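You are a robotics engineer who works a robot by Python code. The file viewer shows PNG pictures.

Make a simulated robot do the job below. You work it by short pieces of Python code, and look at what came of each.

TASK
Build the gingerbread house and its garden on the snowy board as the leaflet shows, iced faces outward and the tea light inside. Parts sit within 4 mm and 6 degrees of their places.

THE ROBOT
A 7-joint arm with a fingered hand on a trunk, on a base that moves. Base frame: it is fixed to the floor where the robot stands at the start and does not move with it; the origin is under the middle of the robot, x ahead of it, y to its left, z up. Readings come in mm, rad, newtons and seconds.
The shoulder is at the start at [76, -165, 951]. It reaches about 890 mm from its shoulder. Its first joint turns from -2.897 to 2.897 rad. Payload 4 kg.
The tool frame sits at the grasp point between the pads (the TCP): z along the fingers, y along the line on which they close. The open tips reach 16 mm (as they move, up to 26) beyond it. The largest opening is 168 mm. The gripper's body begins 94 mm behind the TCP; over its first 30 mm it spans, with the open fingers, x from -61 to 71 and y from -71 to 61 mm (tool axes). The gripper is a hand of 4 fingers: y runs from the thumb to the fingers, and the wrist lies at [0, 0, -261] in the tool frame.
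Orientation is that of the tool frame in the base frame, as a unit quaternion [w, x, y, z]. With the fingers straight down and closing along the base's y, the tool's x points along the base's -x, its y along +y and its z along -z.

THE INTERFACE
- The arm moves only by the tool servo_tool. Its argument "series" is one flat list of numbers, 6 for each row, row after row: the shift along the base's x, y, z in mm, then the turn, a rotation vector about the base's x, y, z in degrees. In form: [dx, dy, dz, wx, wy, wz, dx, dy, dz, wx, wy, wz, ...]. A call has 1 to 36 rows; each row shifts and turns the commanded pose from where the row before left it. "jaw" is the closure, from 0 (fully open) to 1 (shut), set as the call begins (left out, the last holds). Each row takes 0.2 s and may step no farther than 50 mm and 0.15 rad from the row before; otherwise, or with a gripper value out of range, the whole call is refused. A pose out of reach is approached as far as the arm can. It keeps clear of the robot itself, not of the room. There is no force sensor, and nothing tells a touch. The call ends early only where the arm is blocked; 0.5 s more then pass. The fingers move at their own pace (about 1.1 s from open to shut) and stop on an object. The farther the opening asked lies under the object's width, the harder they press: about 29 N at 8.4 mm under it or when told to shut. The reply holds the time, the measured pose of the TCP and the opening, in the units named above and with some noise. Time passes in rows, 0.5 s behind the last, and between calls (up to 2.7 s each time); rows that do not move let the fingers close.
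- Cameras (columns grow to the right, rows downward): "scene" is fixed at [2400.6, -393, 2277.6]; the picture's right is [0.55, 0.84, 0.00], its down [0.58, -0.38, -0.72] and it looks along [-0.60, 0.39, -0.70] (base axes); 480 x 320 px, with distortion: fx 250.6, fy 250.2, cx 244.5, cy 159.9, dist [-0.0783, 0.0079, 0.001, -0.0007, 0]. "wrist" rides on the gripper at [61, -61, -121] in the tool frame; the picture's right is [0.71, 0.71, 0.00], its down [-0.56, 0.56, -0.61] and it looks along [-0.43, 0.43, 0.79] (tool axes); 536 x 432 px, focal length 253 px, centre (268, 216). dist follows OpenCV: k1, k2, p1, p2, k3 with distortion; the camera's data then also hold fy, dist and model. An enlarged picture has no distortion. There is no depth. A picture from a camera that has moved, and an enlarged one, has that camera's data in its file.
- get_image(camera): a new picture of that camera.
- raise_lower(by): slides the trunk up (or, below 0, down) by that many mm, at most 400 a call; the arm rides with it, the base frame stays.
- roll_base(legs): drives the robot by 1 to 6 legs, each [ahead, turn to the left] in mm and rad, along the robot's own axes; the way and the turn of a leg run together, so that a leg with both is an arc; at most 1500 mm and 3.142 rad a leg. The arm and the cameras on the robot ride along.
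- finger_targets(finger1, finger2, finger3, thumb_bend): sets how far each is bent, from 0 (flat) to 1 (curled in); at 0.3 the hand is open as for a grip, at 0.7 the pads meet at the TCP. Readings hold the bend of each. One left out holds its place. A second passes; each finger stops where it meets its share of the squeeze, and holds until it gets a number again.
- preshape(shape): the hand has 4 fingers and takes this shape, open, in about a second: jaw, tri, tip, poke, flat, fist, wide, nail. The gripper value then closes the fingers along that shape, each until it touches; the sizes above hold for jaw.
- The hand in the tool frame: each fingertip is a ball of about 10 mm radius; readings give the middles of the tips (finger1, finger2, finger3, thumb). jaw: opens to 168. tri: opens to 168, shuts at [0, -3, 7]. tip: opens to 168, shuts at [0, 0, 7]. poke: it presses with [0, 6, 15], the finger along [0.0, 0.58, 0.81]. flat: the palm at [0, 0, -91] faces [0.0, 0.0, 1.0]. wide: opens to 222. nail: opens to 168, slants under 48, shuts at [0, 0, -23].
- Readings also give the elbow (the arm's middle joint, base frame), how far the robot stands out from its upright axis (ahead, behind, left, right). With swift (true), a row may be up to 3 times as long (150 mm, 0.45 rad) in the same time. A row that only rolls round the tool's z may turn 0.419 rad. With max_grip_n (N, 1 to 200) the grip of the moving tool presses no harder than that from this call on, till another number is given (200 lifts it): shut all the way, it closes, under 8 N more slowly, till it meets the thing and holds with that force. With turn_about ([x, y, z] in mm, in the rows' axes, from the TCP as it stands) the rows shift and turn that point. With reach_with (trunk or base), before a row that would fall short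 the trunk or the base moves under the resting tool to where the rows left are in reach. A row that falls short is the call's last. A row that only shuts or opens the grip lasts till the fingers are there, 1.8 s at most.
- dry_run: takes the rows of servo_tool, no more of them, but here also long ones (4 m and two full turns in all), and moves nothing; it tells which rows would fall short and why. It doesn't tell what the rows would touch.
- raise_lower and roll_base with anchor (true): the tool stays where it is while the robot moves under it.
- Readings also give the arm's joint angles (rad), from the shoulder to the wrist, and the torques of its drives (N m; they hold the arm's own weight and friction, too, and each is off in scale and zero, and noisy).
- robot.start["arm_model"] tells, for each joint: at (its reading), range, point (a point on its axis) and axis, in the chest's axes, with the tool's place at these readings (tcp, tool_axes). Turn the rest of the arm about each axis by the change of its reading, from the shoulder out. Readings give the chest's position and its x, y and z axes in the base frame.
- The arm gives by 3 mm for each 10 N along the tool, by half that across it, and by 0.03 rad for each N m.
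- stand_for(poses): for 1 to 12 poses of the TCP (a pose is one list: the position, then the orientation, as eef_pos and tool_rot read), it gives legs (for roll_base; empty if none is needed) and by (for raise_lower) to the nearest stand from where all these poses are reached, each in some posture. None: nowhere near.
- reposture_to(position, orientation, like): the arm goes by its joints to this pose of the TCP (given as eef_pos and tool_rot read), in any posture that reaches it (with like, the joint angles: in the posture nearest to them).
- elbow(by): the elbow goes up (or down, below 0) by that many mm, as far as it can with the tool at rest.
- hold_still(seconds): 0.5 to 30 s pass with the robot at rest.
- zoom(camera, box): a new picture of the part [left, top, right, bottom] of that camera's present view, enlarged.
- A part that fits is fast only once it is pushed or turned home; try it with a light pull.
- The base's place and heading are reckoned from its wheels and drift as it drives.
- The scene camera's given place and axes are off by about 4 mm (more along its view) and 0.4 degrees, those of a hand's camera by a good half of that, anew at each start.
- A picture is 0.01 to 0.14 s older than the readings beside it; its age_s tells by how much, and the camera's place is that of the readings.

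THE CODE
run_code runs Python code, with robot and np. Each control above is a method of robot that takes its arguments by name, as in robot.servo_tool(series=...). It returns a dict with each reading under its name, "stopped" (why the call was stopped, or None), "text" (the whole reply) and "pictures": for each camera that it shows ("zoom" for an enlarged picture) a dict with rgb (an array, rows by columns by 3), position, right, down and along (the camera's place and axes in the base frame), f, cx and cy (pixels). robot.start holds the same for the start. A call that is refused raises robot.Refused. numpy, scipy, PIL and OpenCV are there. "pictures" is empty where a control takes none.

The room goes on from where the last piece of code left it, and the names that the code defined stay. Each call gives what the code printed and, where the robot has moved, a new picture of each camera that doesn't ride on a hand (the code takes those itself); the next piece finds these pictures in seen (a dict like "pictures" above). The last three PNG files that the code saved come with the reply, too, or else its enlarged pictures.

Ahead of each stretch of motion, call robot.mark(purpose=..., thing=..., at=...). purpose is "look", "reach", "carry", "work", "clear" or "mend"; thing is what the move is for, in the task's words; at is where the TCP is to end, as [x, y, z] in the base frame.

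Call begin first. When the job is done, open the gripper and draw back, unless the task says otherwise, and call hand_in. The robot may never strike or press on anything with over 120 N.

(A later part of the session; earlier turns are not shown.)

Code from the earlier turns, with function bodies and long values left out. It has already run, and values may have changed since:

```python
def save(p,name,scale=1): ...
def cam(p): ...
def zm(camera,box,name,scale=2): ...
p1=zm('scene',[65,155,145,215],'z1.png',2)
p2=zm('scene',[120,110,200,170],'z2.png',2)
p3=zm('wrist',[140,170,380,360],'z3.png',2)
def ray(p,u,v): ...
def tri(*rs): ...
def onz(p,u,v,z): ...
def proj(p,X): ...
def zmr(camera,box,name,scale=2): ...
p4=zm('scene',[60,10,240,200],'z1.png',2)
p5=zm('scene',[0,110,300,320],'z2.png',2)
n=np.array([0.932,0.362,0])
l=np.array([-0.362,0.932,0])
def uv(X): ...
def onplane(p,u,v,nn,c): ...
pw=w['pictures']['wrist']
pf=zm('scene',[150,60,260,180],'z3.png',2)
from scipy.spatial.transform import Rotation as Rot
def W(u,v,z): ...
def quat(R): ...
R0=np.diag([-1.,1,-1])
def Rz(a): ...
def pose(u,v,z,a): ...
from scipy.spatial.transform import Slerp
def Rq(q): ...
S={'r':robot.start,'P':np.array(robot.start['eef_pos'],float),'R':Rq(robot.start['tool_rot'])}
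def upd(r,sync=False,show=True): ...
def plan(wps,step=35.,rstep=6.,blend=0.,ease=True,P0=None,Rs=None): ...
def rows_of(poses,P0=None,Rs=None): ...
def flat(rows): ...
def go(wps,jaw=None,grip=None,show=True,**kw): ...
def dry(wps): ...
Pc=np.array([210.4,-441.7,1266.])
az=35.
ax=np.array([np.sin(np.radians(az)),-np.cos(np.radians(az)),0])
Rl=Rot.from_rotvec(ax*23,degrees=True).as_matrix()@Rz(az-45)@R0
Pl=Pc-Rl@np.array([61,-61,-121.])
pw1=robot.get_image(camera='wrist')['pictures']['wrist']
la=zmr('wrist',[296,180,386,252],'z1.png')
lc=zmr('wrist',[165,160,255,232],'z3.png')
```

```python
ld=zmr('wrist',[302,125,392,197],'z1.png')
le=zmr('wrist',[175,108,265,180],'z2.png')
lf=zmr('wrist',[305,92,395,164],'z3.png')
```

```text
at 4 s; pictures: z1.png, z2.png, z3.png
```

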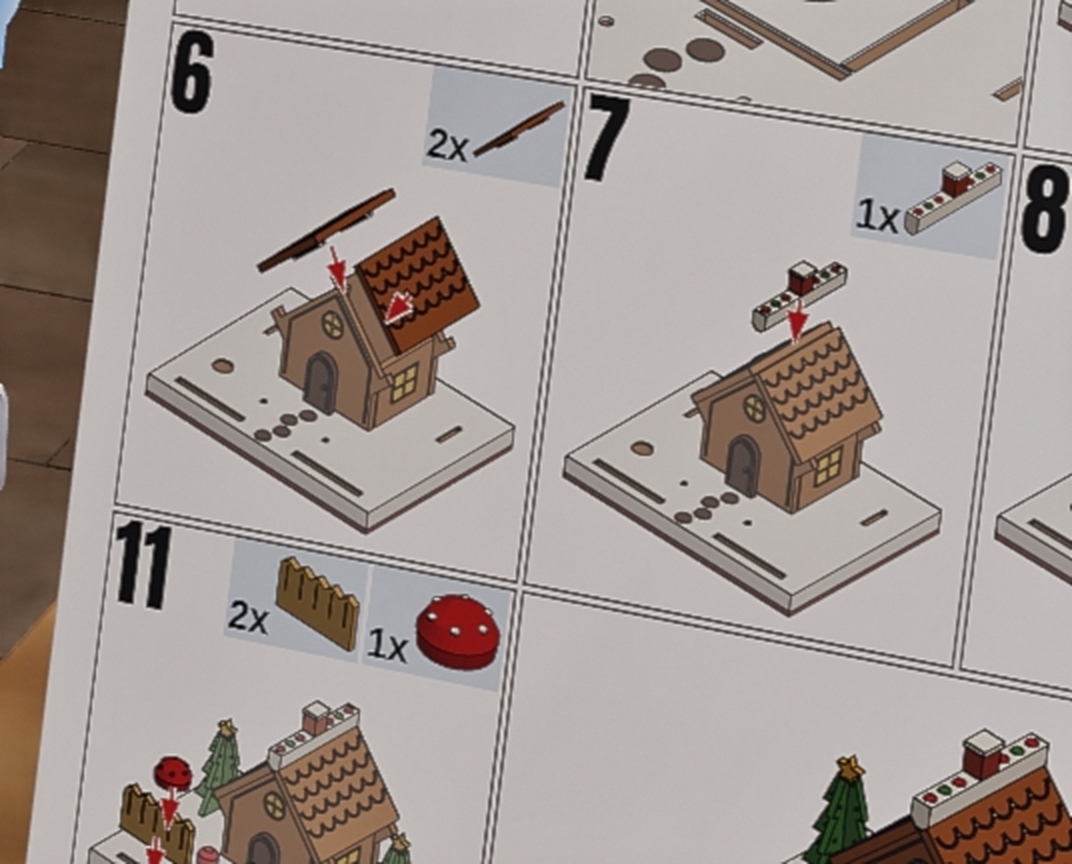

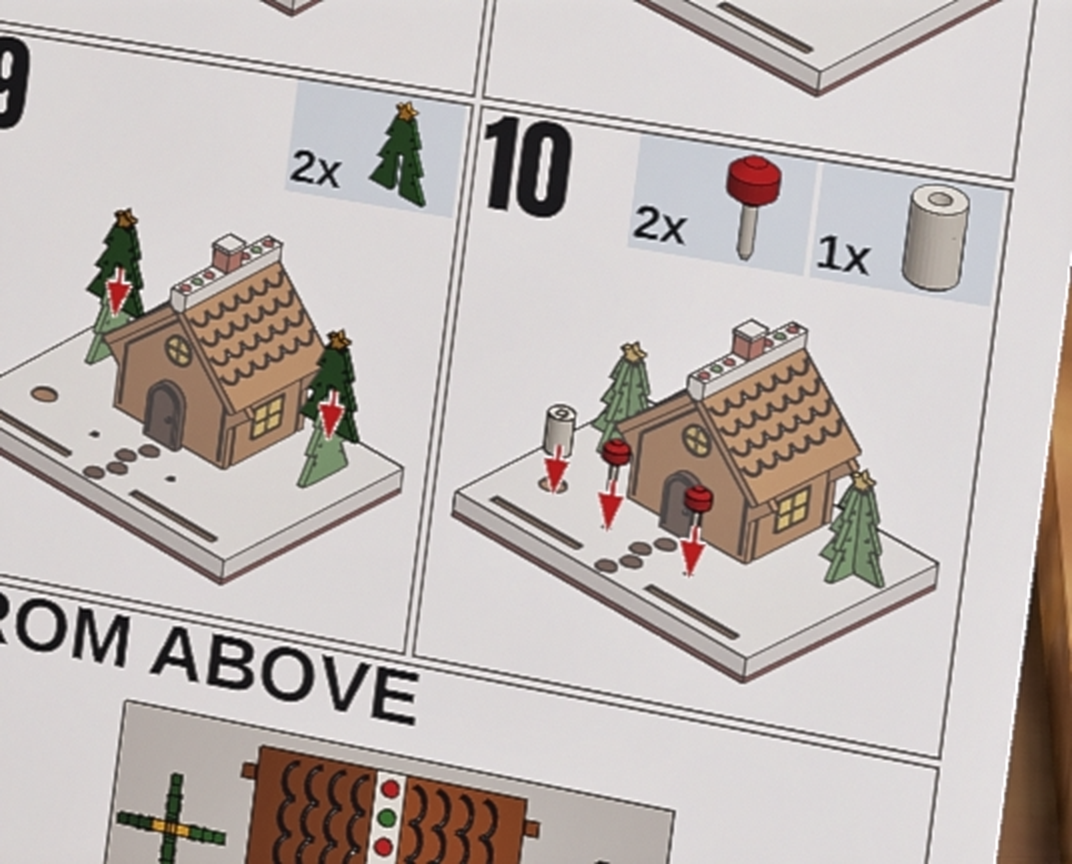

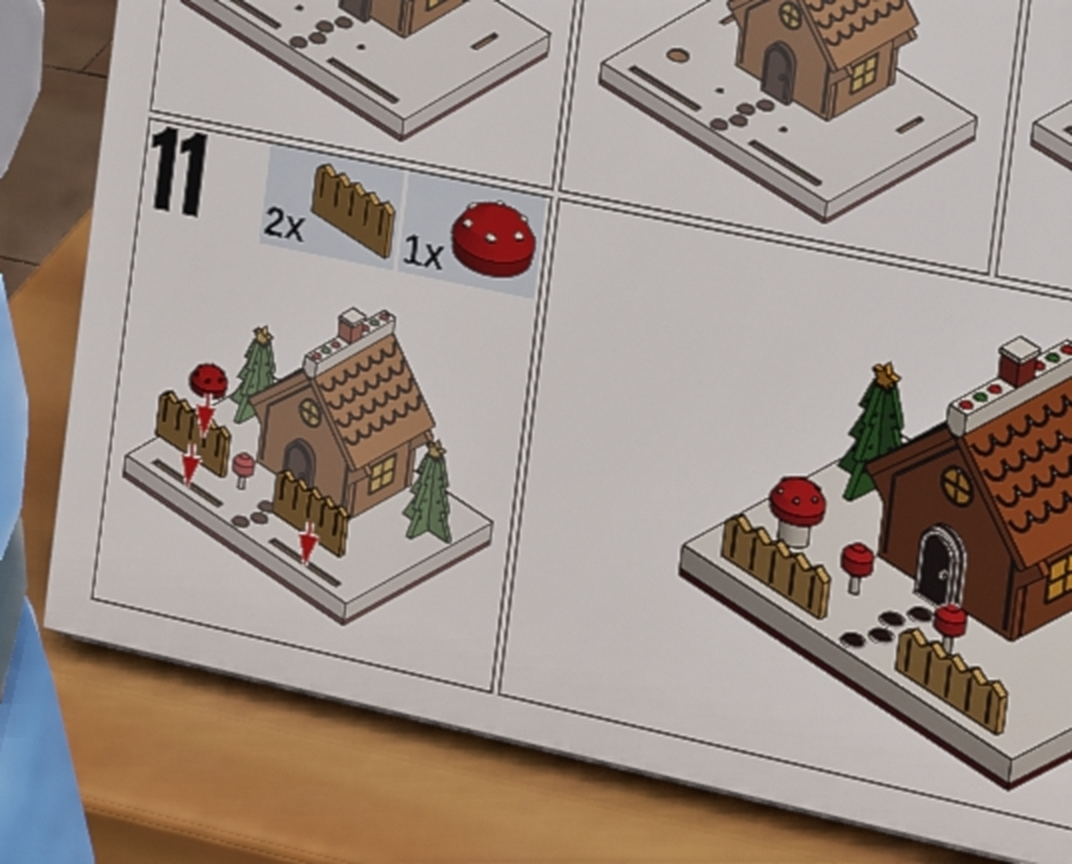

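```python
from scipy.optimize import least_squares
def ur(u,v): return ((1072-u)/2,(864-v)/2)
lg=zm('wrist',[150,30,240,102],'z1.png',2)
lh=zm('wrist',[0,20,120,200],'z2.png',2)
obs=[('TL',la,ur(135,11)),('TR',lc,ur(1060,32)),('BL',lf,ur(45,627)),('BR',pw1,(374/2,127/2)),('BR',p3,(95/2,76/2)),('BL',p3,(970/2,382/2))]
def leaf(x):
    o=x[:3]; ps,le_=x[3],x[4]; ll=np.array([-np.sin(ps),np.cos(ps),0]); nn=np.array([np.cos(ps),np.sin(ps),0]); up=nn*np.sin(le_)+np.array([0,0,np.cos(le_)])
    return {'BR':o,'BL':o+420*ll,'TR':o+297*up,'TL':o+420*ll+297*up}
def res(x):
    L=leaf(x); return np.concatenate([(proj(p,L[k])-np.array(q))/p['f']*500 for k,p,q in obs])
s=least_squares(res,[505,-408,808,0.37,0.52]); print(s.x[:3],np.degrees(s.x[3:]),res(s.x))
L=leaf(s.x)
for k,q in [('BR',(113,478)),('TR',(114,301)),('TL',(552,41))]: print(k,uv(L[k]),proj(p2,L[k])*2,q)
```

```text
[ 505.36 -412.3   808.29] [20.73 29.73] [ 0.65 -1.38  0.38 -1.41  0.27  1.28  0.13 -0.13 -1.93  0.17  0.77  1.18]
BR [ 321.75 -567.2   808.29] [ 98.19 481.89] (113, 478)
TR [ 469.02 -568.47 1066.19] [ 99.25 305.12] (114, 301)
TL [ 472.63 -148.56 1066.19] [543.    44.73] (552, 41)
at 4 s; pictures: z1.png, z2.png
```

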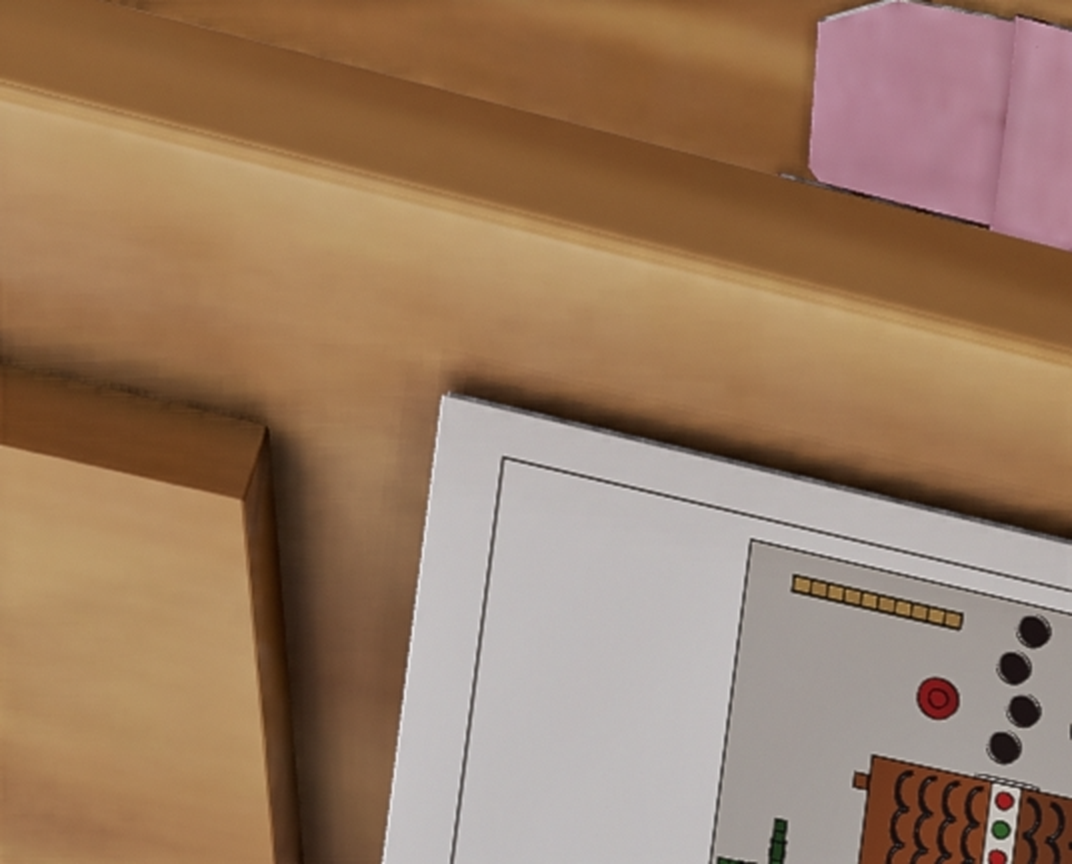

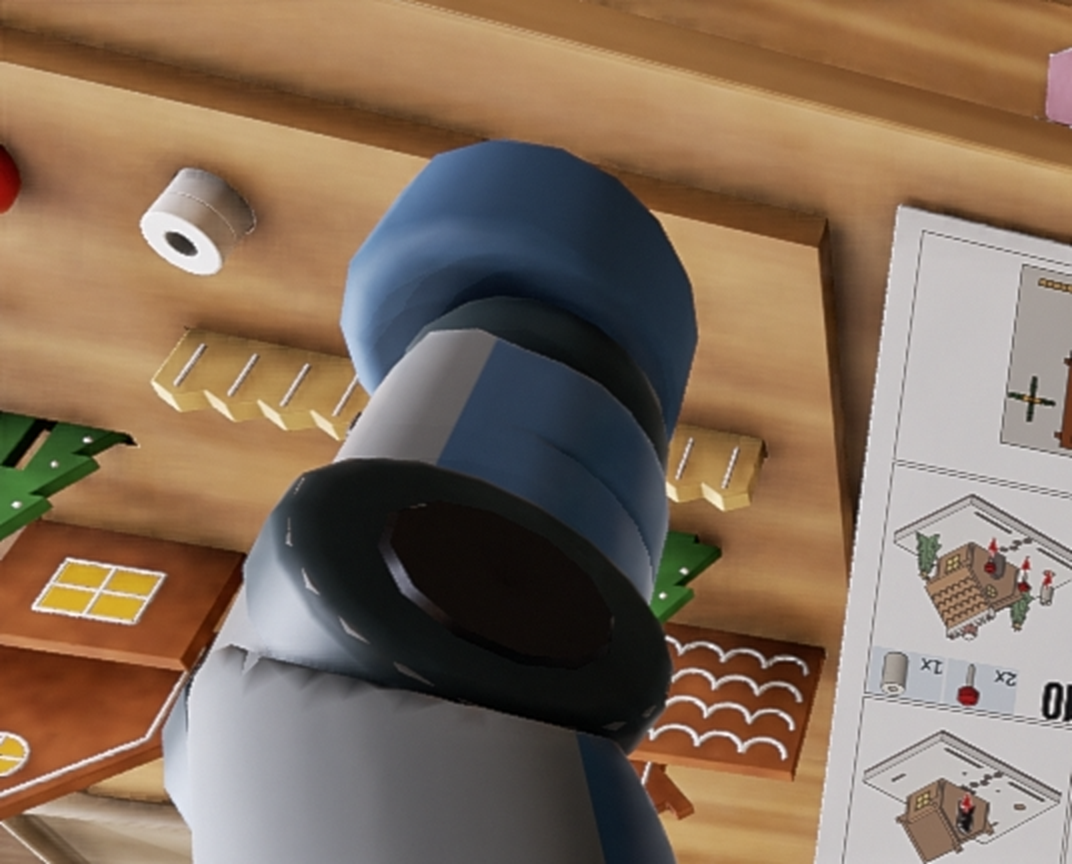

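```python
def corr(p,dr,dp=np.zeros(3)):
    Rc=Rot.from_rotvec(dr,degrees=True).as_matrix(); q=dict(p)
    for k in('right','down','along'): q[k]=Rc@np.array(p[k])
    q['position']=np.array(p['position'])+dp; return q
pairs=[(lg,(443,395),p2,(113,478)),(lc,tuple(2*np.array(ur(1060,32))),p2,(114,301)),(la,tuple(2*np.array(ur(135,11))),p2,(552,41)),
       (lh,(181,241),p1,(468,154)),(lh,(818,245),p1,(690,15)),(lh,(795,778),p1,(809,60)),(lh,(185,672),p1,(643,186))]
def res2(x):
    out=[]
    for a,qa,b,qb in pairs:
        X,e=tri(ray(a,qa[0]/2,qa[1]/2),ray(corr(b,x),qb[0]/2,qb[1]/2)); out.append(e[0])
    return np.array(out+list(x/0.4*0.5))
s2=least_squares(res2,[0.1,0.1,0.1]); print(s2.x,res2(s2.x))
for a,qa,b,qb in pairs: print(uv(tri(ray(a,qa[0]/2,qa[1]/2),ray(corr(b,s2.x),qb[0]/2,qb[1]/2))[0]))
p1c=corr(p1,s2.x);p2c=corr(p2,s2.x)
for nme,u,v in [('rack nearR',46,425),('rack farL',932,177),('tea',156,392),('door',258,325),('door',302,297),('gable1',395,530),('gable1',552,420),('gable2',675,330),('gable2',811,232),('roofR',232,564),('roofL',845,137),('wall',578,322),('wall',545,345),('cap',383,240),('stem',476,180),('lolli',572,119),('lolli',643,73),('fence',489,242),('fence',632,144),('tree',568,236),('tree',678,145),('treeT',394,350),('ridge',228,420)]:
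    print(nme,uv(onz(p1c,u/2,v/2,828)))
for nme,u,v in [('b1',435,455),('b2',698,268),('b3',889,369),('b4',617,563),('tl',706,432),('h1',610,445),('h2',716,371),('h3',803,418),('h4',697,497),('tree R',610,515),('tree L',813,362),('stem',724,324),('loL',657,358),('loR',583,411),('fR',471,444),('fR',554,387),('fL',615,343),('fL',692,291),('door',654,403)]:
    print(nme,uv(onz(p2c,u/2,v/2,828)))
```

```text
[-6.05  1.3  -3.93] [ 3.65  7.01  1.47 18.53  5.37  6.67 29.06 -7.57  1.63 -4.91]
[ 290.41 -562.2   855.24]
[ 429.2  -554.   1088.07]
[ 481.04 -142.07 1065.1 ]
[ 320.93 -782.03  901.89]
[ 302.24 -588.3   866.77]
[ 515.98 -606.22  931.98]
[ 491.89 -788.76  942.46]
rack nearR [  145.85 -1108.44   828.  ]
rack farL [ 591.12 -608.57  828.  ]
tea [  196.99 -1047.46   828.  ]
door [ 211.14 -968.44  828.  ]
door [ 218.26 -933.97  828.  ]
gable1 [  485.78 -1033.97   828.  ]
gable1 [ 509.12 -914.    828.  ]
gable2 [ 525.33 -812.29  828.  ]
gable2 [ 545.51 -694.6   828.  ]
roofR [  400.24 -1111.37   828.  ]
roofL [ 490.84 -611.42  828.  ]
wall [ 447.83 -843.57  828.  ]
wall [ 442.94 -870.65  828.  ]
cap [ 226.46 -865.45  828.  ]
stem [ 241.51 -787.68  828.  ]
lolli [ 258.55 -705.13  828.  ]
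lolli [ 270.68 -641.41  828.  ]
fence [ 310.36 -825.17  828.  ]
fence [ 330.49 -699.88  828.  ]
tree [ 365.46 -790.38  828.  ]
tree [ 367.69 -682.51  828.  ]
treeT [ 336.04 -931.09  828.  ]
ridge [  275.7  -1035.61   828.  ]
b1 [ 493.4  -407.05  828.  ]
b2 [ 537.97 -126.02  828.  ]
b3 [ 780.81 -154.67  828.  ]
b4 [ 723.51 -429.62  828.  ]
tl [ 687.8  -283.07  828.  ]
h1 [ 623.32 -331.16  828.  ]
h2 [ 644.82 -222.12  828.  ]
h3 [ 752.23 -233.71  828.  ]
h4 [ 732.72 -344.36  828.  ]
tree R [ 680.68 -392.19  828.  ]
tree L [ 714.91 -176.48  828.  ]
stem [ 610.52 -173.02  828.  ]
loL [ 585.83 -232.29  828.  ]
loR [ 572.72 -310.66  828.  ]
fR [ 512.3 -383.5  828. ]
fR [ 528.   -299.67  828.  ]
fL [ 537.98 -234.06  828.  ]
fL [ 554.27 -152.13  828.  ]
door [ 622.53 -276.06  828.  ]
at 4 s; pictures: none, as the robot has not moved
```

```python
for a,qa,b,qb in pairs:
    X,e=tri(ray(a,qa[0]/2,qa[1]/2),ray(b,qb[0]/2,qb[1]/2)); print(uv(X),e[0],proj(b,X)*2,qb)
print(cam(lh)); print(cam(p1))
```

```text
[ 323.81 -561.82  806.61] 5.804925233765478 [106.06 480.77] (113, 478)
[ 474.14 -564.56 1066.7 ] 4.933775858891175 [107.91 304.41] (114, 301)
[ 477.96 -143.94 1066.99] 2.1781027189781974 [551.47  43.47] (552, 41)
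[ 368.39 -797.2   847.98] 5.294219793408771 [460.25 154.57] (468, 154)
[ 338.27 -589.95  818.26] 5.309977686099186 [683.58  17.29] (690, 15)
[ 561.04 -605.25  904.13] 4.665679051772549 [803.33  62.81] (809, 60)
[ 542.52 -797.32  909.67] 52.91050735426675 [562.13 197.14] (643, 186)
{'position': array([ 210.9, -440.6, 1266.8]), 'right': array([-0.57,  0.82, -0.  ]), 'down': array([0.4 , 0.28, 0.87]), 'along': array([ 0.71,  0.5 , -0.49]), 'f': np.float64(606.5), 'cx': np.float64(643.2), 'cy': np.float64(470.4), 'age_s': np.float64(0.039), 'rgb': (432, 536, 3)}
{'position': array([2400.6, -393. , 2277.6]), 'right': array([0.55, 0.84, 0.  ]), 'down': array([ 0.58, -0.38, -0.72]), 'along': array([-0.6 ,  0.39, -0.7 ]), 'f': np.float64(1276.7), 'cx': np.float64(974.0), 'cy': np.float64(26.6), 'age_s': np.float64(0.025), 'rgb': (320, 480, 3)}
at 4 s; pictures: none, as the robot has not moved
```

```python
pairs=pairs[:-1]
def skew(r1,r2):
    c=np.cross(r1[1],r2[1]); return (r2[0]-r1[0])@c/np.linalg.norm(c)
def res2(x):
    out=[skew(ray(a,qa[0]/2,qa[1]/2),ray(corr(b,x),qb[0]/2,qb[1]/2))/2 for a,qa,b,qb in pairs]
    return np.array(out+list(x/0.25))
s2=least_squares(res2,[0.1,0.1,0.1]); print(s2.x,res2(s2.x))
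for a,qa,b,qb in pairs: print(uv(tri(ray(a,qa[0]/2,qa[1]/2),ray(corr(b,s2.x),qb[0]/2,qb[1]/2))[0]))
p1c=corr(p1,s2.x);p2c=corr(p2,s2.x)
for nme,u,v in [('rack nearR',46,425),('rack farL',932,177),('tea',156,392),('door',258,325),('door',302,297),('gable1',395,530),('gable1',552,420),('gable2',675,330),('gable2',811,232),('roofR',232,564),('roofL',845,137),('wall',578,322),('wall',545,345),('cap',383,240),('stem',476,180),('lolli',572,119),('lolli',643,73),('fence',489,242),('fence',632,144),('tree',568,236),('tree',678,145),('treeT',394,350),('ridge',228,420)]:
    print(nme,uv(onz(p1c,u/2,v/2,820)))
for nme,u,v in [('b1',435,455),('b2',698,268),('b3',889,369),('b4',617,563),('tl',706,432),('h1',610,445),('h2',716,371),('h3',803,418),('h4',697,497),('tree R',610,515),('tree L',813,362),('stem',724,324),('loL',657,358),('loR',583,411),('fR',471,444),('fR',554,387),('fL',615,343),('fL',692,291),('door',654,403)]:
    print(nme,uv(onz(p2c,u/2,v/2,822)))
print(uv(onz(p2c,260/2,575/2,806)), uv(onz(p2c,333/2,510/2,806)),uv(onz(p2c,568/2,348/2,806)))
```

```text
[-0.14  0.04  0.23] [ 0.31  0.24 -0.07  0.04 -0.16 -0.16 -0.56  0.16  0.91]
[ 320.82 -566.68  808.3 ]
[ 469.29 -568.33 1067.53]
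[ 470.96 -151.03 1068.62]
[ 366.91 -802.5   848.34]
[ 335.4  -594.73  819.72]
[ 557.29 -609.28  905.22]
rack nearR [  333.94 -1121.53   820.  ]
rack farL [ 650.58 -596.09  820.  ]
tea [  368.25 -1060.23   820.  ]
door [ 367.38 -983.77  820.  ]
door [ 367.85 -950.1   820.  ]
gable1 [  621.45 -1025.96   820.  ]
gable1 [ 623.74 -907.72  820.  ]
gable2 [ 622.48 -806.33  820.  ]
gable2 [ 622.3  -687.23  820.  ]
roofR [  557.41 -1106.32   820.  ]
roofL [ 558.96 -608.47  820.  ]
wall [ 557.38 -843.7   820.  ]
wall [ 557.31 -870.68  820.  ]
cap [ 363.49 -883.22  820.  ]
stem [ 363.62 -806.13  820.  ]
lolli [ 364.7  -723.37  820.  ]
lolli [ 364.62 -658.97  820.  ]
fence [ 431.2  -837.09  820.  ]
fence [ 428.24 -711.81  820.  ]
tree [ 474.7 -798.3  820. ]
tree [ 458.83 -691.19  820.  ]
treeT [ 471.54 -938.11  820.  ]
ridge [  435.3  -1043.17   820.  ]
b1 [ 529.87 -400.19  822.  ]
b2 [524.24 -99.36 822.  ]
b3 [ 759.32 -101.33  822.  ]
b4 [ 747.76 -399.66  822.  ]
tl [ 691.16 -249.48  822.  ]
h1 [ 638.23 -307.31  822.  ]
h2 [ 640.8  -189.59  822.  ]
h3 [ 744.43 -189.64  822.  ]
h4 [ 743.21 -309.29  822.  ]
tree R [ 701.72 -365.09  822.  ]
tree L [ 699.86 -132.64  822.  ]
stem [ 600.4  -141.16  822.  ]
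loL [ 586.95 -207.11  822.  ]
loR [ 587.58 -291.29  822.  ]
fR [ 543.43 -373.81  822.  ]
fR [ 544.08 -284.64  822.  ]
fL [ 542.44 -214.4   822.  ]
fL [ 543.96 -125.39  822.  ]
door [ 628.57 -249.34  822.  ]
[ 511.85 -565.91  806.  ] [ 497.79 -483.64  806.  ] [ 497.09 -231.8   806.  ]
at 4 s; pictures: none, as the robot has not moved
```

```python
ph=zm('scene',[70,62,150,116],'z1.png',2); print(cam(ph))
pt=zm('scene',[105,70,185,124],'z2.png',2)
r=S['r']; print(r['text'])
print(proj(corr(ph,s2.x),r['eef_pos'])*2)
```

```text
{'position': array([2400.6, -393. , 2277.6]), 'right': array([0.55, 0.84, 0.  ]), 'down': array([ 0.58, -0.38, -0.72]), 'along': array([-0.6 ,  0.39, -0.7 ]), 'f': np.float64(1360.5), 'cx': np.float64(998.9), 'cy': np.float64(561.9), 'age_s': np.float64(0.044), 'rgb': (320, 480, 3)}
time: 4.1
eef_pos: [314.8, -369.2, 1189.5]
tool_rot: [0.149, 0.088, 0.977, 0.125]
gripper_width: 168.2
shape: jaw
bend: [0.3, 0.3, 0.3, 0.3]
fingertips: [[93.4, -0.2, 7.0], [-0.4, 92.5, 6.3], [-92.4, -0.1, 7.1], [0.7, -93.0, 7.3]]
joint angles: [2.187, -1.529, 0.557, 0.658, 1.042, 2.007, -3.025]
joint torques: [-0.37, -0.1, -14.38, -4.89, -0.29, 0.33, 0.04]
elbow: [96.0, -241.0, 1310.3]
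joints allow a turn about the tool's z of: [6.283, 0.0]
trunk travel left (down, up): [-589.0, 1.0]
robot x, y, heading: [2.3, 2.4, 0.0]
stands out: [419.0, 255.0, 267.0, 473.0]
chest position: [-0.4, -1.7, 1106.1]
chest axes: [[1.0, 0.0, 0.0], [0.0, 1.0, 0.0001], [0.0, -0.0001, 1.0]]
[503.39 524.35]
at 4 s; pictures: z1.png, z2.png
```

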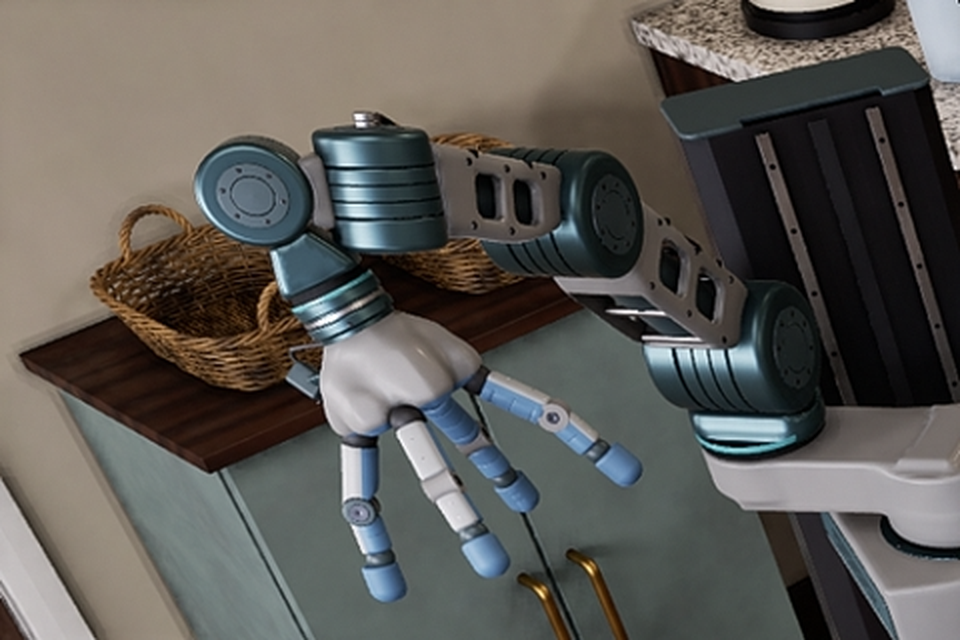

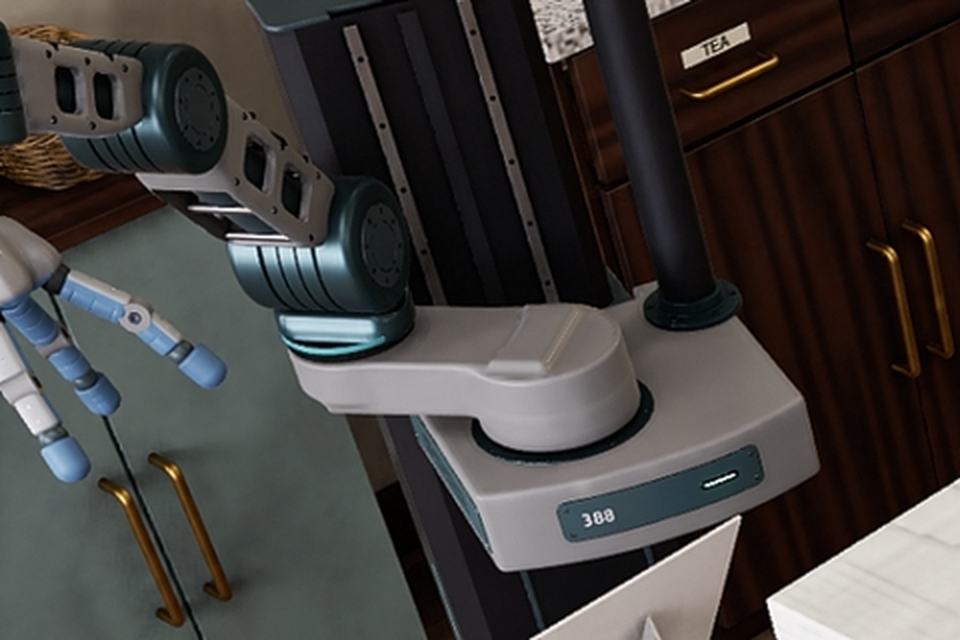

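```python
ptc=corr(pt,s2.x); phc=corr(ph,s2.x)
for nme,u,v in [('top FR',474,498),('top FL',805,400),('hub c',562,410)]: print(nme,onz(ptc,u/2,v/2,946))
a=onz(ptc,474/2,498/2,946); print('bottom FR',onplane(ptc,497/2,570/2,np.array([1.,0,0]),a[0]))
AM=robot.start['arm_model']; q0=np.array(AM['at']); JP=np.array(AM['point']); JA=np.array(AM['axis']); JA=JA/np.linalg.norm(JA,axis=1)[:,None]
JR=np.array(AM['range']); TC=np.array(AM['tcp']); TA=np.array(AM['tool_axes']).T
def rod(a,t):
    K=np.array([[0,-a[2],a[1]],[a[2],0,-a[0]],[-a[1],a[0],0]]); return np.eye(3)+np.sin(t)*K+(1-np.cos(t))*K@K
def fk(q,full=False):
    R=np.eye(3); t=np.zeros(3); pts=[]; axs=[]
    for i in range(7):
        pts.append(R@JP[i]+t); axs.append(R@JA[i])
        Ri=rod(JA[i],q[i]-q0[i]); t=t+R@(JP[i]-Ri@JP[i]); R=R@Ri
    if full: return R@TC+t,R@TA,np.array(pts),np.array(axs)
    return R@TC+t,R@TA
r=S['r']; p_,R_,pts,axs=fk(r['joint angles'],True); print(p_+r['chest position'],r['eef_pos']); print(pts+r['chest position'])
print(Rot.from_matrix(R_@Rq(r['tool_rot']).T).as_rotvec(degrees=True))
sh=pts[1]+r['chest position']; d=(pts[1]-pts[0]); d[2]=0; d/=np.linalg.norm(d); side=np.array([-d[1],d[0],0])
print('link bottom',onplane(ptc,335/2,412/2,side,sh@side+40),onplane(ptc,295/2,385/2,side,sh@side+20),sh)
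print(fk(np.array([0,0,0,0.035,0,0,0]),True))
```

```text
top FR [ 149.3  -107.51  946.  ]
top FL [154.12 188.01 946.  ]
hub c [ 51.34   0.22 946.  ]
bottom FR [ 149.3  -108.54  872.63]
[ 315.   -370.16 1189.4 ] [314.8, -369.2, 1189.5]
[[  59.6    -1.6   946.4 ]
 [ -36.35 -137.08 1026.4 ]
 [ -36.35 -137.08 1106.2 ]
 [  97.46 -240.54 1309.78]
 [ 244.47 -354.05 1417.2 ]
 [ 232.94 -426.87 1430.37]
 [ 254.97 -411.62 1365.7 ]]
[-0.04 -0.11  0.05]
link bottom [ -13.71 -174.31  969.08] [ -52.33 -194.24  983.09] [ -36.35 -137.08 1026.4 ]
(array([245.32,   0.25, 810.44]), array([[ 0.  , -1.  ,  0.04],
       [ 1.  ,  0.  ,  0.  ],
       [-0.  ,  0.04,  1.  ]]), array([[  60.  ,    0.1 , -159.7 ],
       [ 226.02,    0.11,  -79.72],
       [ 226.03,    0.11,    0.08],
       [ 262.  ,    0.1 ,  262.31],
       [ 233.44,    0.22,  474.95],
       [ 236.06,    0.23,  549.8 ],
       [ 238.53,    0.24,  619.76]]), array([[ 0.  , -0.  , -1.  ],
       [-0.  , -0.  , -1.  ],
       [ 0.  ,  1.  , -0.  ],
       [ 0.  ,  1.  , -0.  ],
       [ 1.  , -0.  , -0.04],
       [ 0.  ,  1.  , -0.  ],
       [ 0.04,  0.  ,  1.  ]]))
at 4 s; pictures: none, as the robot has not moved
```

```python
def ik(P,R,qi,it=60):
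    """P,R in chest frame"""
    def f(q):
        p,Rr=fk(q); return np.concatenate([p-P,200*Rot.from_matrix(Rr@R.T).as_rotvec(),0.05*(q-qi)])
    s=least_squares(f,np.clip(qi,JR[:,0]+1e-3,JR[:,1]-1e-3),bounds=(JR[:,0],JR[:,1]),max_nfev=it)
    return s.x,np.linalg.norm(f(s.x)[:6])
def Rx(a): return Rot.from_euler('x',a,degrees=True).as_matrix()
def Ry(a): return Rot.from_euler('y',a,degrees=True).as_matrix()
keys={'tea':((368,-1060,835),Rz(-135)@R0),'gabR':((620,-967,965),Rz(-90)@R0),'roofR':((555,-1045,925),Rz(-90)@R0),'lolli':((365,-659,850),Rz(-90)@R0),
 'back':((741,-249,970),Rz(90)@R0),'treeL':((700,-133,970),Rz(-90)@R0),'fenceL':((543,-170,850),Rz(-180+90)@R0),'fenceR':((543,-329,850),Rz(-90)@R0),
 'roofL43':((691,-245,950),Rx(43)@Rz(-180)@R0),'roofR15':((691,-280,965),Rx(-15)@Rz(0)@R0),'roofR25':((691,-270,960),Rx(-25)@Rz(0)@R0),'roofR43':((691,-253,950),Rx(-43)@Rz(0)@R0)}
for u0,v0 in [(95,-520),(95,-480),(95,-450)]:
    print('stand',u0,v0)
    for k,(P,R) in keys.items():
        Pc_=np.array(P)-np.array([u0,v0,1106.]); azm=np.arctan2(Pc_[1],Pc_[0]-60)
        best=None
        for d1 in (0,0.6,-0.6):
          for q7 in (0,-2.2,2.2):
            q,e=ik(Pc_,R,np.array([-azm+d1,-d1*1.3,0.7,1.2,0,1.2,q7]))
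            if best is None or e<best[1]-0.3: best=(q,e)
            if best[1]<0.3: break
          if best[1]<0.3: break
        print('  ',k,best[0],round(best[1],1))
```

```text
stand 95 -520
   tea [ 1.32 -0.18  0.7   1.7  -0.    0.74 -0.36] 0.0
   gabR [ 0.86 -0.13  0.7   1.19 -0.    1.25 -0.73] 0.0
   roofR [ 1.05 -0.18  0.82  1.13 -0.    1.19 -0.87] 0.0
   lolli [ 1.66 -1.77  0.16  2.57 -0.    0.41  0.12] 0.0
   back [ 0.15 -0.66  1.09  0.48 -0.81  1.57 -1.82] 0.0
   treeL [-0.67  0.07  0.82  0.98 -0.    1.35  0.6 ] 0.0
   fenceL [-0.93  0.29  0.51  1.98 -0.    0.65  0.64] 0.0
   fenceR [-0.91  0.71  0.33  2.29 -0.    0.52  0.21] 0.0
   roofL43 [-0.88  1.11  0.79  1.45 -1.11  0.73  2.19] 0.0
   roofR15 [-0.34 -0.35  0.68  1.29  0.73  1.27 -1.56] 0.0
   roofR25 [-0.66 -0.06  0.93  0.95  1.38  1.24 -2.18] 10.6
   roofR43 [-0.82  0.    1.03  0.98  1.47  1.03 -2.16] 45.7
stand 95 -480
   tea [ 1.28 -0.09  0.81  1.49 -0.    0.84 -0.41] 0.0
   gabR [ 0.88 -0.09  0.85  0.94 -0.    1.35 -0.79] 0.0
   roofR [ 1.02 -0.09  1.    0.81 -0.    1.33 -0.93] 0.0
   lolli [ 1.66 -1.6   0.16  2.57 -0.    0.41 -0.06] 0.0
   back [ 0.26 -0.7   1.09  0.48 -1.    1.57 -1.7 ] 0.0
   treeL [-0.63  0.09  0.7   1.18 -0.    1.26  0.54] 0.0
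   fenceL [-0.91  0.35  0.45  2.09 -0.    0.6   0.56] 0.0
   fenceR [-0.94  0.89  0.33  2.3  -0.    0.51  0.06] 0.0
   roofL43 [-0.81  1.12  0.78  1.47 -1.14  0.77  2.14] 0.0
   roofR15 [-0.14 -0.54  0.62  1.39  0.66  1.24 -1.5 ] 0.0
   roofR25 [-0.61 -0.06  0.93  0.98  1.43  1.23 -2.27] 0.0
   roofR43 [-0.78  0.02  1.01  1.04  1.47  1.02 -2.18] 32.8
stand 95 -450
   tea [ 1.29 -0.08  0.91  1.3  -0.    0.93 -0.43] 0.0
   gabR [ 0.88 -0.06  1.01  0.65 -0.    1.48 -0.82] 0.0
   roofR [ 0.98 -0.    1.29  0.26  0.    1.58 -0.98] 2.1
   lolli [ 1.65 -1.45  0.17  2.56 -0.    0.41 -0.19] 0.0
   back [ 0.37 -0.78  1.09  0.48 -1.03  1.57 -1.7 ] 0.0
   treeL [-0.59  0.09  0.63  1.29 -0.    1.22  0.5 ] 0.0
   fenceL [-0.88  0.39  0.4   2.17 -0.    0.57  0.49] 0.0
   fenceR [-0.94  0.98  0.33  2.3  -0.    0.51 -0.04] 0.0
   roofL43 [-0.73  1.1   0.77  1.51 -1.15  0.8   2.1 ] 0.0
   roofR15 [-0.08 -0.56  0.57  1.47  0.61  1.2  -1.49] 0.0
   roofR25 [-0.36 -0.34  0.75  1.28  1.11  1.2  -1.91] 0.0
   roofR43 [-0.75  0.03  0.99  1.08  1.47  1.01 -2.2 ] 23.6
at 4 s; pictures: none, as the robot has not moved
```

```python
robot.mark(purpose='reach',thing='tea light',at=[float(x) for x in W(410,-859,1189)])
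r=robot.roll_base(legs=[[-150,-1.2],[433,0.0],[273,1.566]]); upd(r,sync=True); print(r['text'])
print(uv(np.array(r['chest position'])))
pw2=robot.get_image(camera='wrist')['pictures']['wrist']; save(pw2,'w1.png',2); print(cam(pw2))
```

```text
t 13.3 pos [695.4, -646.4, 1189.8] err [0. 0. 0.] rot err [0. 0. 0.] w 168.2 stop None q [2.185, -1.527, 0.555, 0.66, 1.04, 2.007, -3.023] trunk [-590.0, 0.0]
time: 13.3
eef_pos: [695.4, -646.4, 1189.8]
tool_rot: [0.123, -0.1, 0.976, 0.151]
gripper_width: 168.2
shape: jaw
bend: [0.3, 0.3, 0.3, 0.3]
fingertips: [[93.4, -0.2, 7.0], [-0.4, 92.5, 6.3], [-92.4, -0.1, 7.1], [0.7, -93.0, 7.3]]
joint angles: [2.185, -1.527, 0.555, 0.66, 1.04, 2.007, -3.023]
joint torques: [-0.37, 0.53, -14.45, -5.35, -0.28, 0.4, 0.08]
elbow: [442.1, -606.9, 1308.2]
trunk travel left (down, up): [-590.0, 0.0]
robot x, y, heading: [264.2, -423.9, 0.386]
stands out: [420.0, 255.0, 267.0, 473.0]
chest position: [264.4, -421.6, 1105.7]
chest axes: [[0.9281, 0.3723, -0.0003], [-0.3723, 0.9281, 0.0001], [0.0003, 0.0, 1.0]]
cut short: leg 3
[  93.8  -488.64 1105.7 ]
{'position': array([ 625.3, -750.5, 1268.2]), 'right': array([-0.84,  0.55, -0.  ]), 'down': array([0.27, 0.41, 0.87]), 'along': array([ 0.48,  0.73, -0.5 ]), 'f': np.float64(252.7), 'cx': np.float64(268.0), 'cy': np.float64(216.0), 'age_s': np.float64(0.019), 'rgb': (432, 536, 3)}
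at 13 s; pictures: scene, w1.png
```

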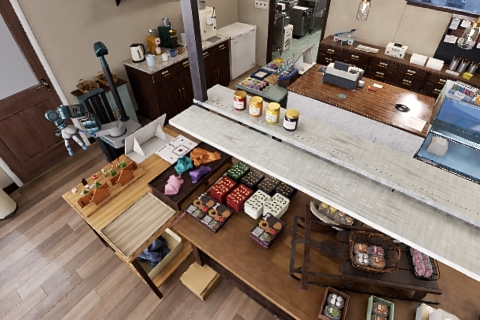

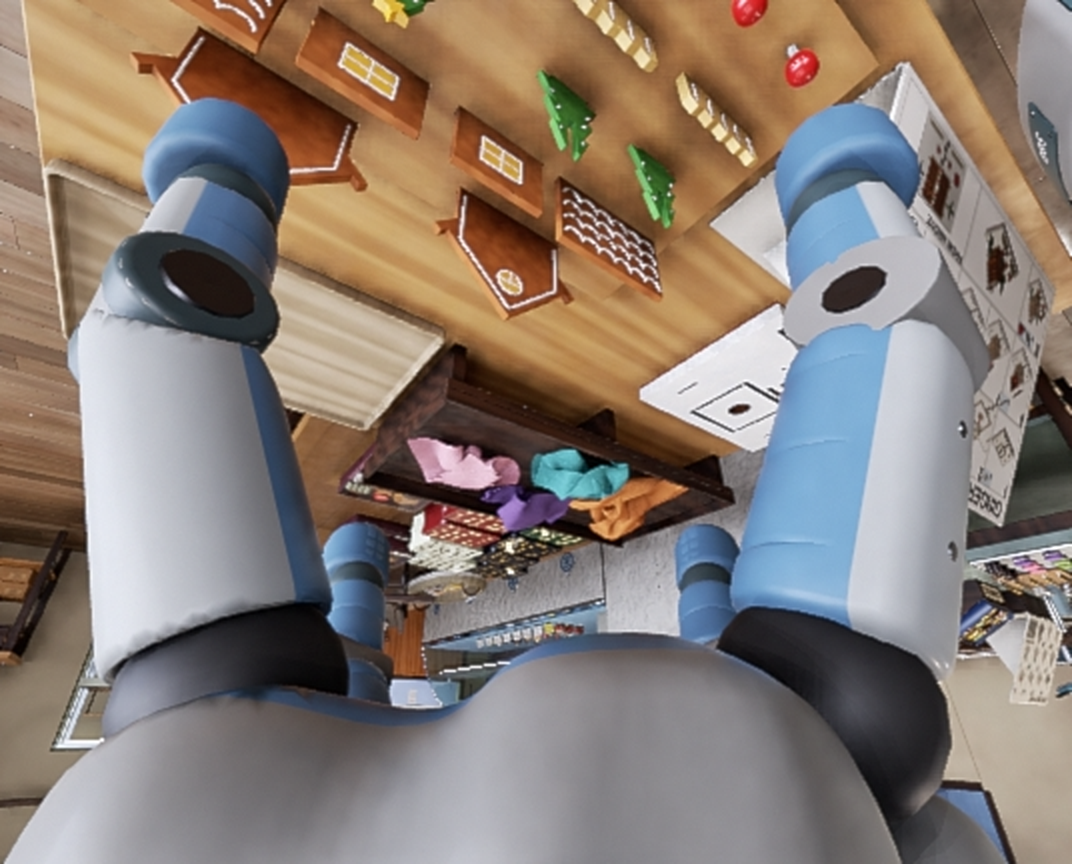

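```python
PIC={}
def grab(name,box,camera='wrist',fn=None,scale=2):
    p=robot.zoom(camera=camera,box=[float(b) for b in box])['pictures']['zoom']; p=dict(p); p['box']=list(box); p['eef']=np.array(S['r']['eef_pos']); p['Rt']=Rq(S['r']['tool_rot']); p['q']=S['r']['joint angles']; PIC[name]=p
    if fn: save(p,fn,scale)
    return p
p2b=grab('s2b',[120,110,200,170],'scene','z1.png')
grab('a1',[300,130,420,270],fn='z2.png')
grab('a2',[200,0,420,177],fn='z3.png')
grab('a3',[50,0,230,145])
print(proj(pw2,L['BR'])*2,proj(pw2,L['TL'])*2,proj(pw2,L['BL'])*2)
```

```text
[884.69  77.35] [986.45 527.01] [1039.09  296.29]
at 13 s; pictures: z1.png, z2.png, z3.png
```

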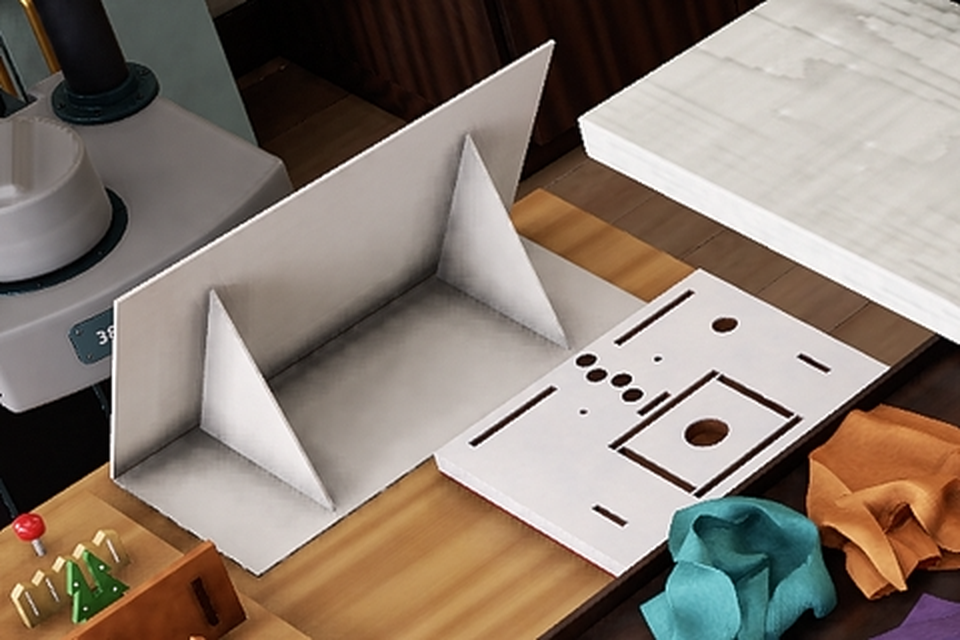

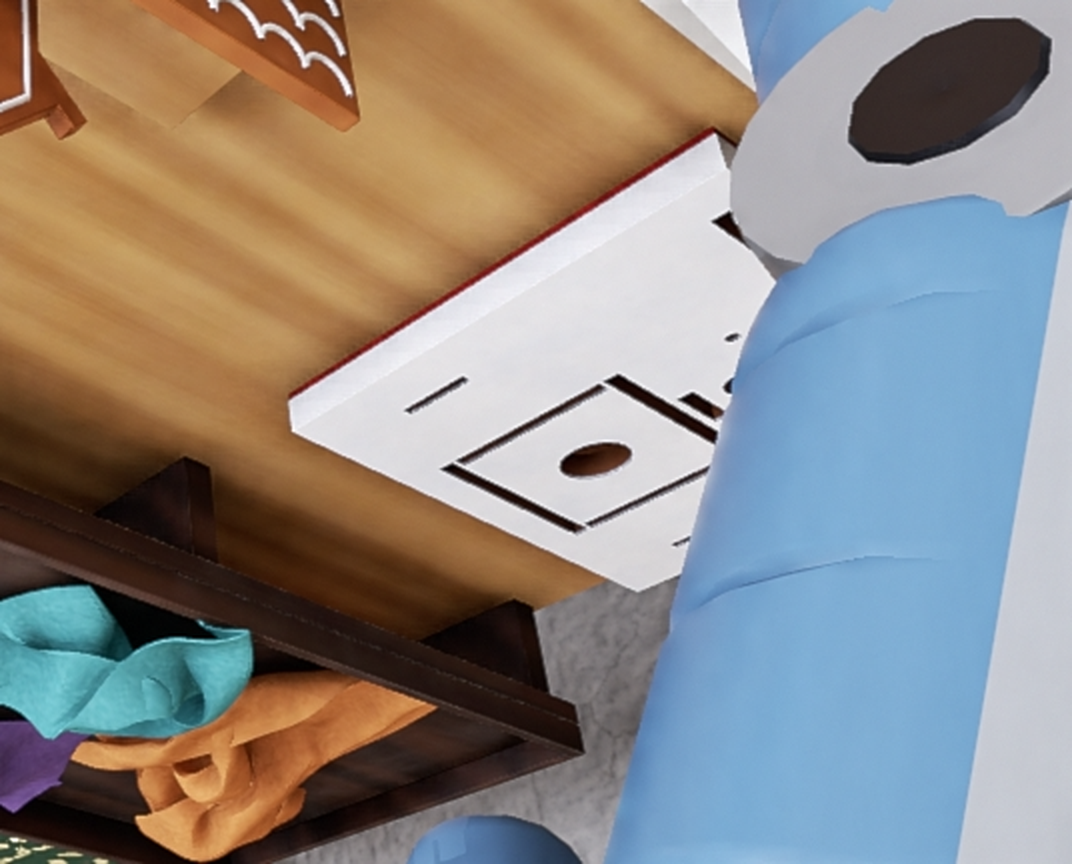

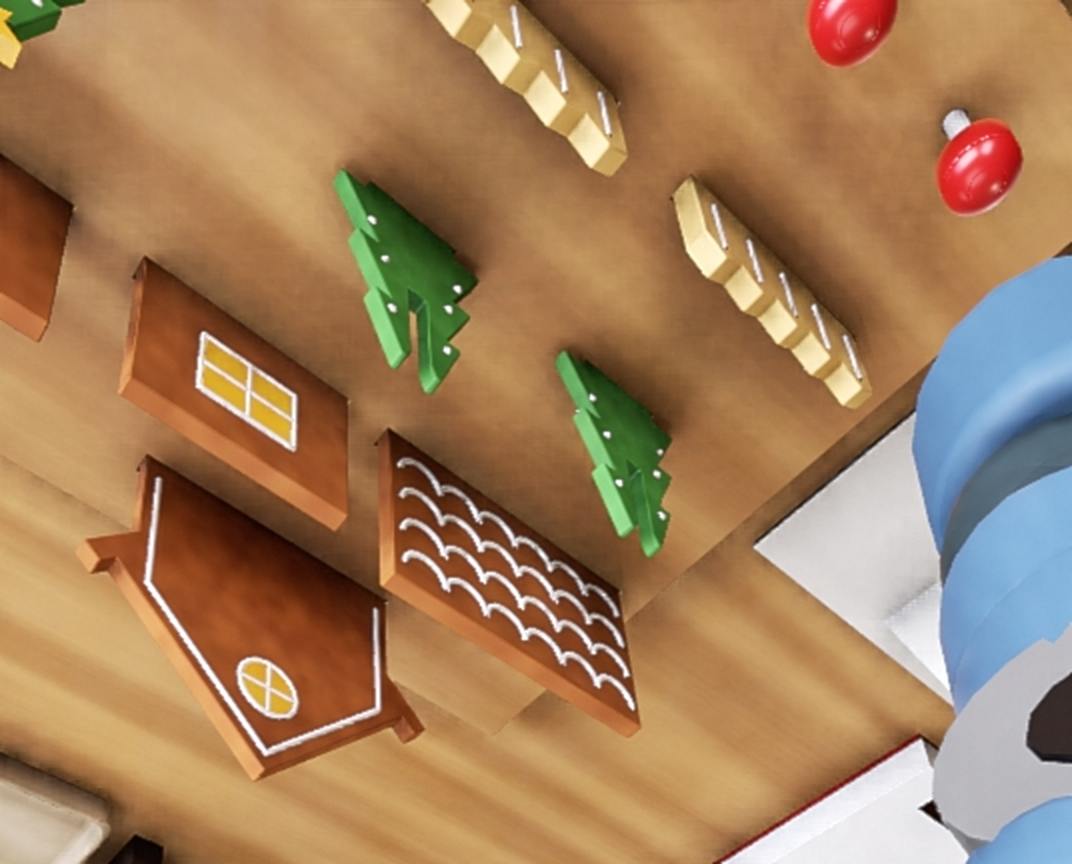

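```python
a1,a2,a3=PIC['a1'],PIC['a2'],PIC['a3']
Lm=[(a1,(727,172),p2c,(435,455)),(a1,(596,460),p2c,(706,432)),(a1,(442,467),p2c,(697,497)),(a1,(618,375),p2c,(610,445)),(a1,(437,395),p2c,(610,515)),
    (a2,(755,545),p2c,(260,575)),(pw2,(906,62),p2c,(113,478)),(pw2,(1003,526),p2c,(552,41)),(a2,(640,727),p1c,(809,60)),(a2,(980,167),p1c,(632,47))]
zs=[822,822,822,822,822,806,808,1067,905,None]
A=[];B=[]
for (a,qa,b,qb),z in zip(Lm,zs):
    if z is None: continue
    A.append(onz(a,qa[0]/2,qa[1]/2,z)); B.append(onz(b,qb[0]/2,qb[1]/2,z)); print(uv(A[-1]),uv(B[-1]),uv(A[-1]-B[-1]))
A=np.array(A);B=np.array(B)
def f(x): return ((B@Rz(x[0]).T+[x[1],x[2],0])-A)[:,:2].ravel()
s=least_squares(f,[0,0,0],loss='soft_l1'); print(s.x,f(s.x))
print('tray',[uv(onz(a1,583/2,752/2,z)) for z in (880,920,960)])
```

```text
[ 524.87 -391.68  822.  ] [ 529.87 -400.19  822.  ] [-5.    8.51  0.  ]
[ 691.53 -244.03  822.  ] [ 691.16 -249.48  822.  ] [0.38 5.44 0.  ]
[ 744.09 -305.25  822.  ] [ 743.21 -309.29  822.  ] [0.88 4.04 0.  ]
[ 637.55 -302.72  822.  ] [ 638.23 -307.31  822.  ] [-0.68  4.59  0.  ]
[ 700.64 -361.25  822.  ] [ 701.72 -365.09  822.  ] [-1.07  3.84  0.  ]
[ 496.66 -566.18  806.  ] [ 511.85 -565.91  806.  ] [-15.19  -0.28   0.  ]
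[ 306.64 -564.93  808.  ] [ 320.55 -566.24  808.  ] [-13.91   1.32   0.  ]
[ 459.32 -140.03 1067.  ] [ 468.87 -149.67 1067.  ] [-9.55  9.64  0.  ]
[ 539.66 -609.84  905.  ] [ 557.01 -609.34  905.  ] [-17.35  -0.5    0.  ]
[-1.5  -2.43 21.93] [ 0.34 -0.88 -0.6  -2.55 -2.56 -3.26 -1.83 -0.61 -2.57 -1.86  2.42  9.92  0.05 12.67 10.59  3.5   3.7   9.4 ]
tray [array([870.07, -24.48, 880.  ]), array([ 812.48, -117.35,  920.  ]), array([ 754.88, -210.23,  960.  ])]
at 13 s; pictures: none, as the robot has not moved
```

```python
TH=21.23
def RT(phi): return Rz(TH+phi)@R0
robot.mark(purpose='reach',thing='tea light',at=[float(x) for x in W(355,-1060,835)])
wp=[(W(375,-965,1050),RT(-45))]
dry(wp)
go(wp,step=30,rstep=6)
def full(name,fn=None,scale=2):
    p=dict(robot.get_image(camera='wrist')['pictures']['wrist']); p['eef']=np.array(S['r']['eef_pos']); p['Rt']=Rq(S['r']['tool_rot']); p['q']=S['r']['joint angles']; PIC[name]=p
    if fn: save(p,fn,scale)
    return p
b0=full('b0','w1.png'); print(cam({k:b0[k] for k in('position','right','down','along')}))
```

```text
every row is in reach
fingertips at the last pose, as now bent (base frame): [[613.0, -726.0, 1043.0], [735.0, -679.0, 1043.0], [783.0, -801.0, 1043.0], [660.0, -849.0, 1043.0]]
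t 15.4 pos [696.7, -763.6, 1049.2] err [-2.13  0.03 -0.8 ] rot err [-0.05 -0.22 -0.24] w 168.2 stop None q [2.182, -1.487, 0.761, 0.805, 1.051, 1.571, -2.515] trunk [-590.0, 0.0]
{'position': array([ 616.5, -793. , 1169.4]), 'right': array([-0.36,  0.93, -0.  ]), 'down': array([0.74, 0.28, 0.62]), 'along': array([ 0.58,  0.22, -0.79])}
at 15 s; pictures: scene, w1.png
```

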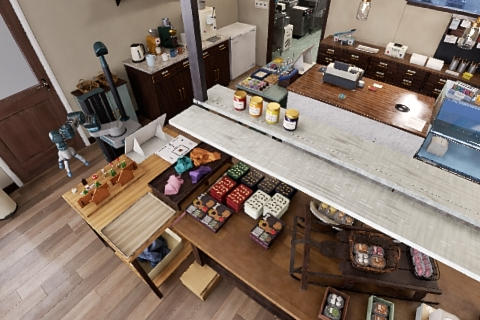

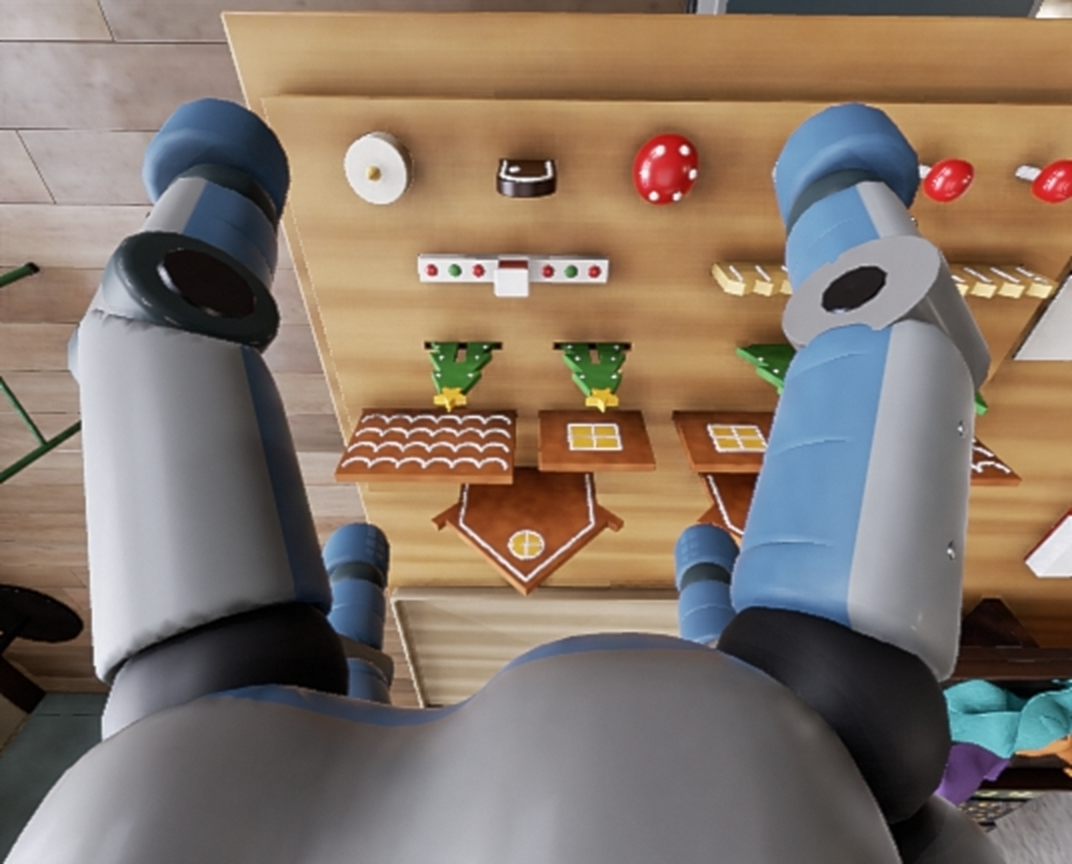

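```python
import time
t0=time.time()
a=grab('t',[178.6667,144,268,216]); print(time.time()-t0,a['f'],a['cx'],a['cy'],a['position'])
a=grab('t',[268,216,357.3333,288]); print(time.time()-t0,a['f'],a['cx'],a['cy'],a['position'])
a=grab('t',[0,0,134,108]); print(time.time()-t0,a['f'],a['cx'],a['cy'],a['position'])
print(b0['f'],b0['cx'],b0['cy'],b0['position'])
```

```text
0.5512566566467285 1516.3 535.9 432.0 [ 616.5 -793.  1169.4]
0.9352602958679199 1516.3 0.1 0.0 [ 616.5 -793.  1169.4]
1.3143739700317383 1010.9 1072.0 864.0 [ 616.5 -793.  1169.4]
252.7 268.0 216.0 [ 616.5 -793.  1169.4]
at 15 s; pictures: 047_zoom.png, 048_zoom.png, 049_zoom.png
```

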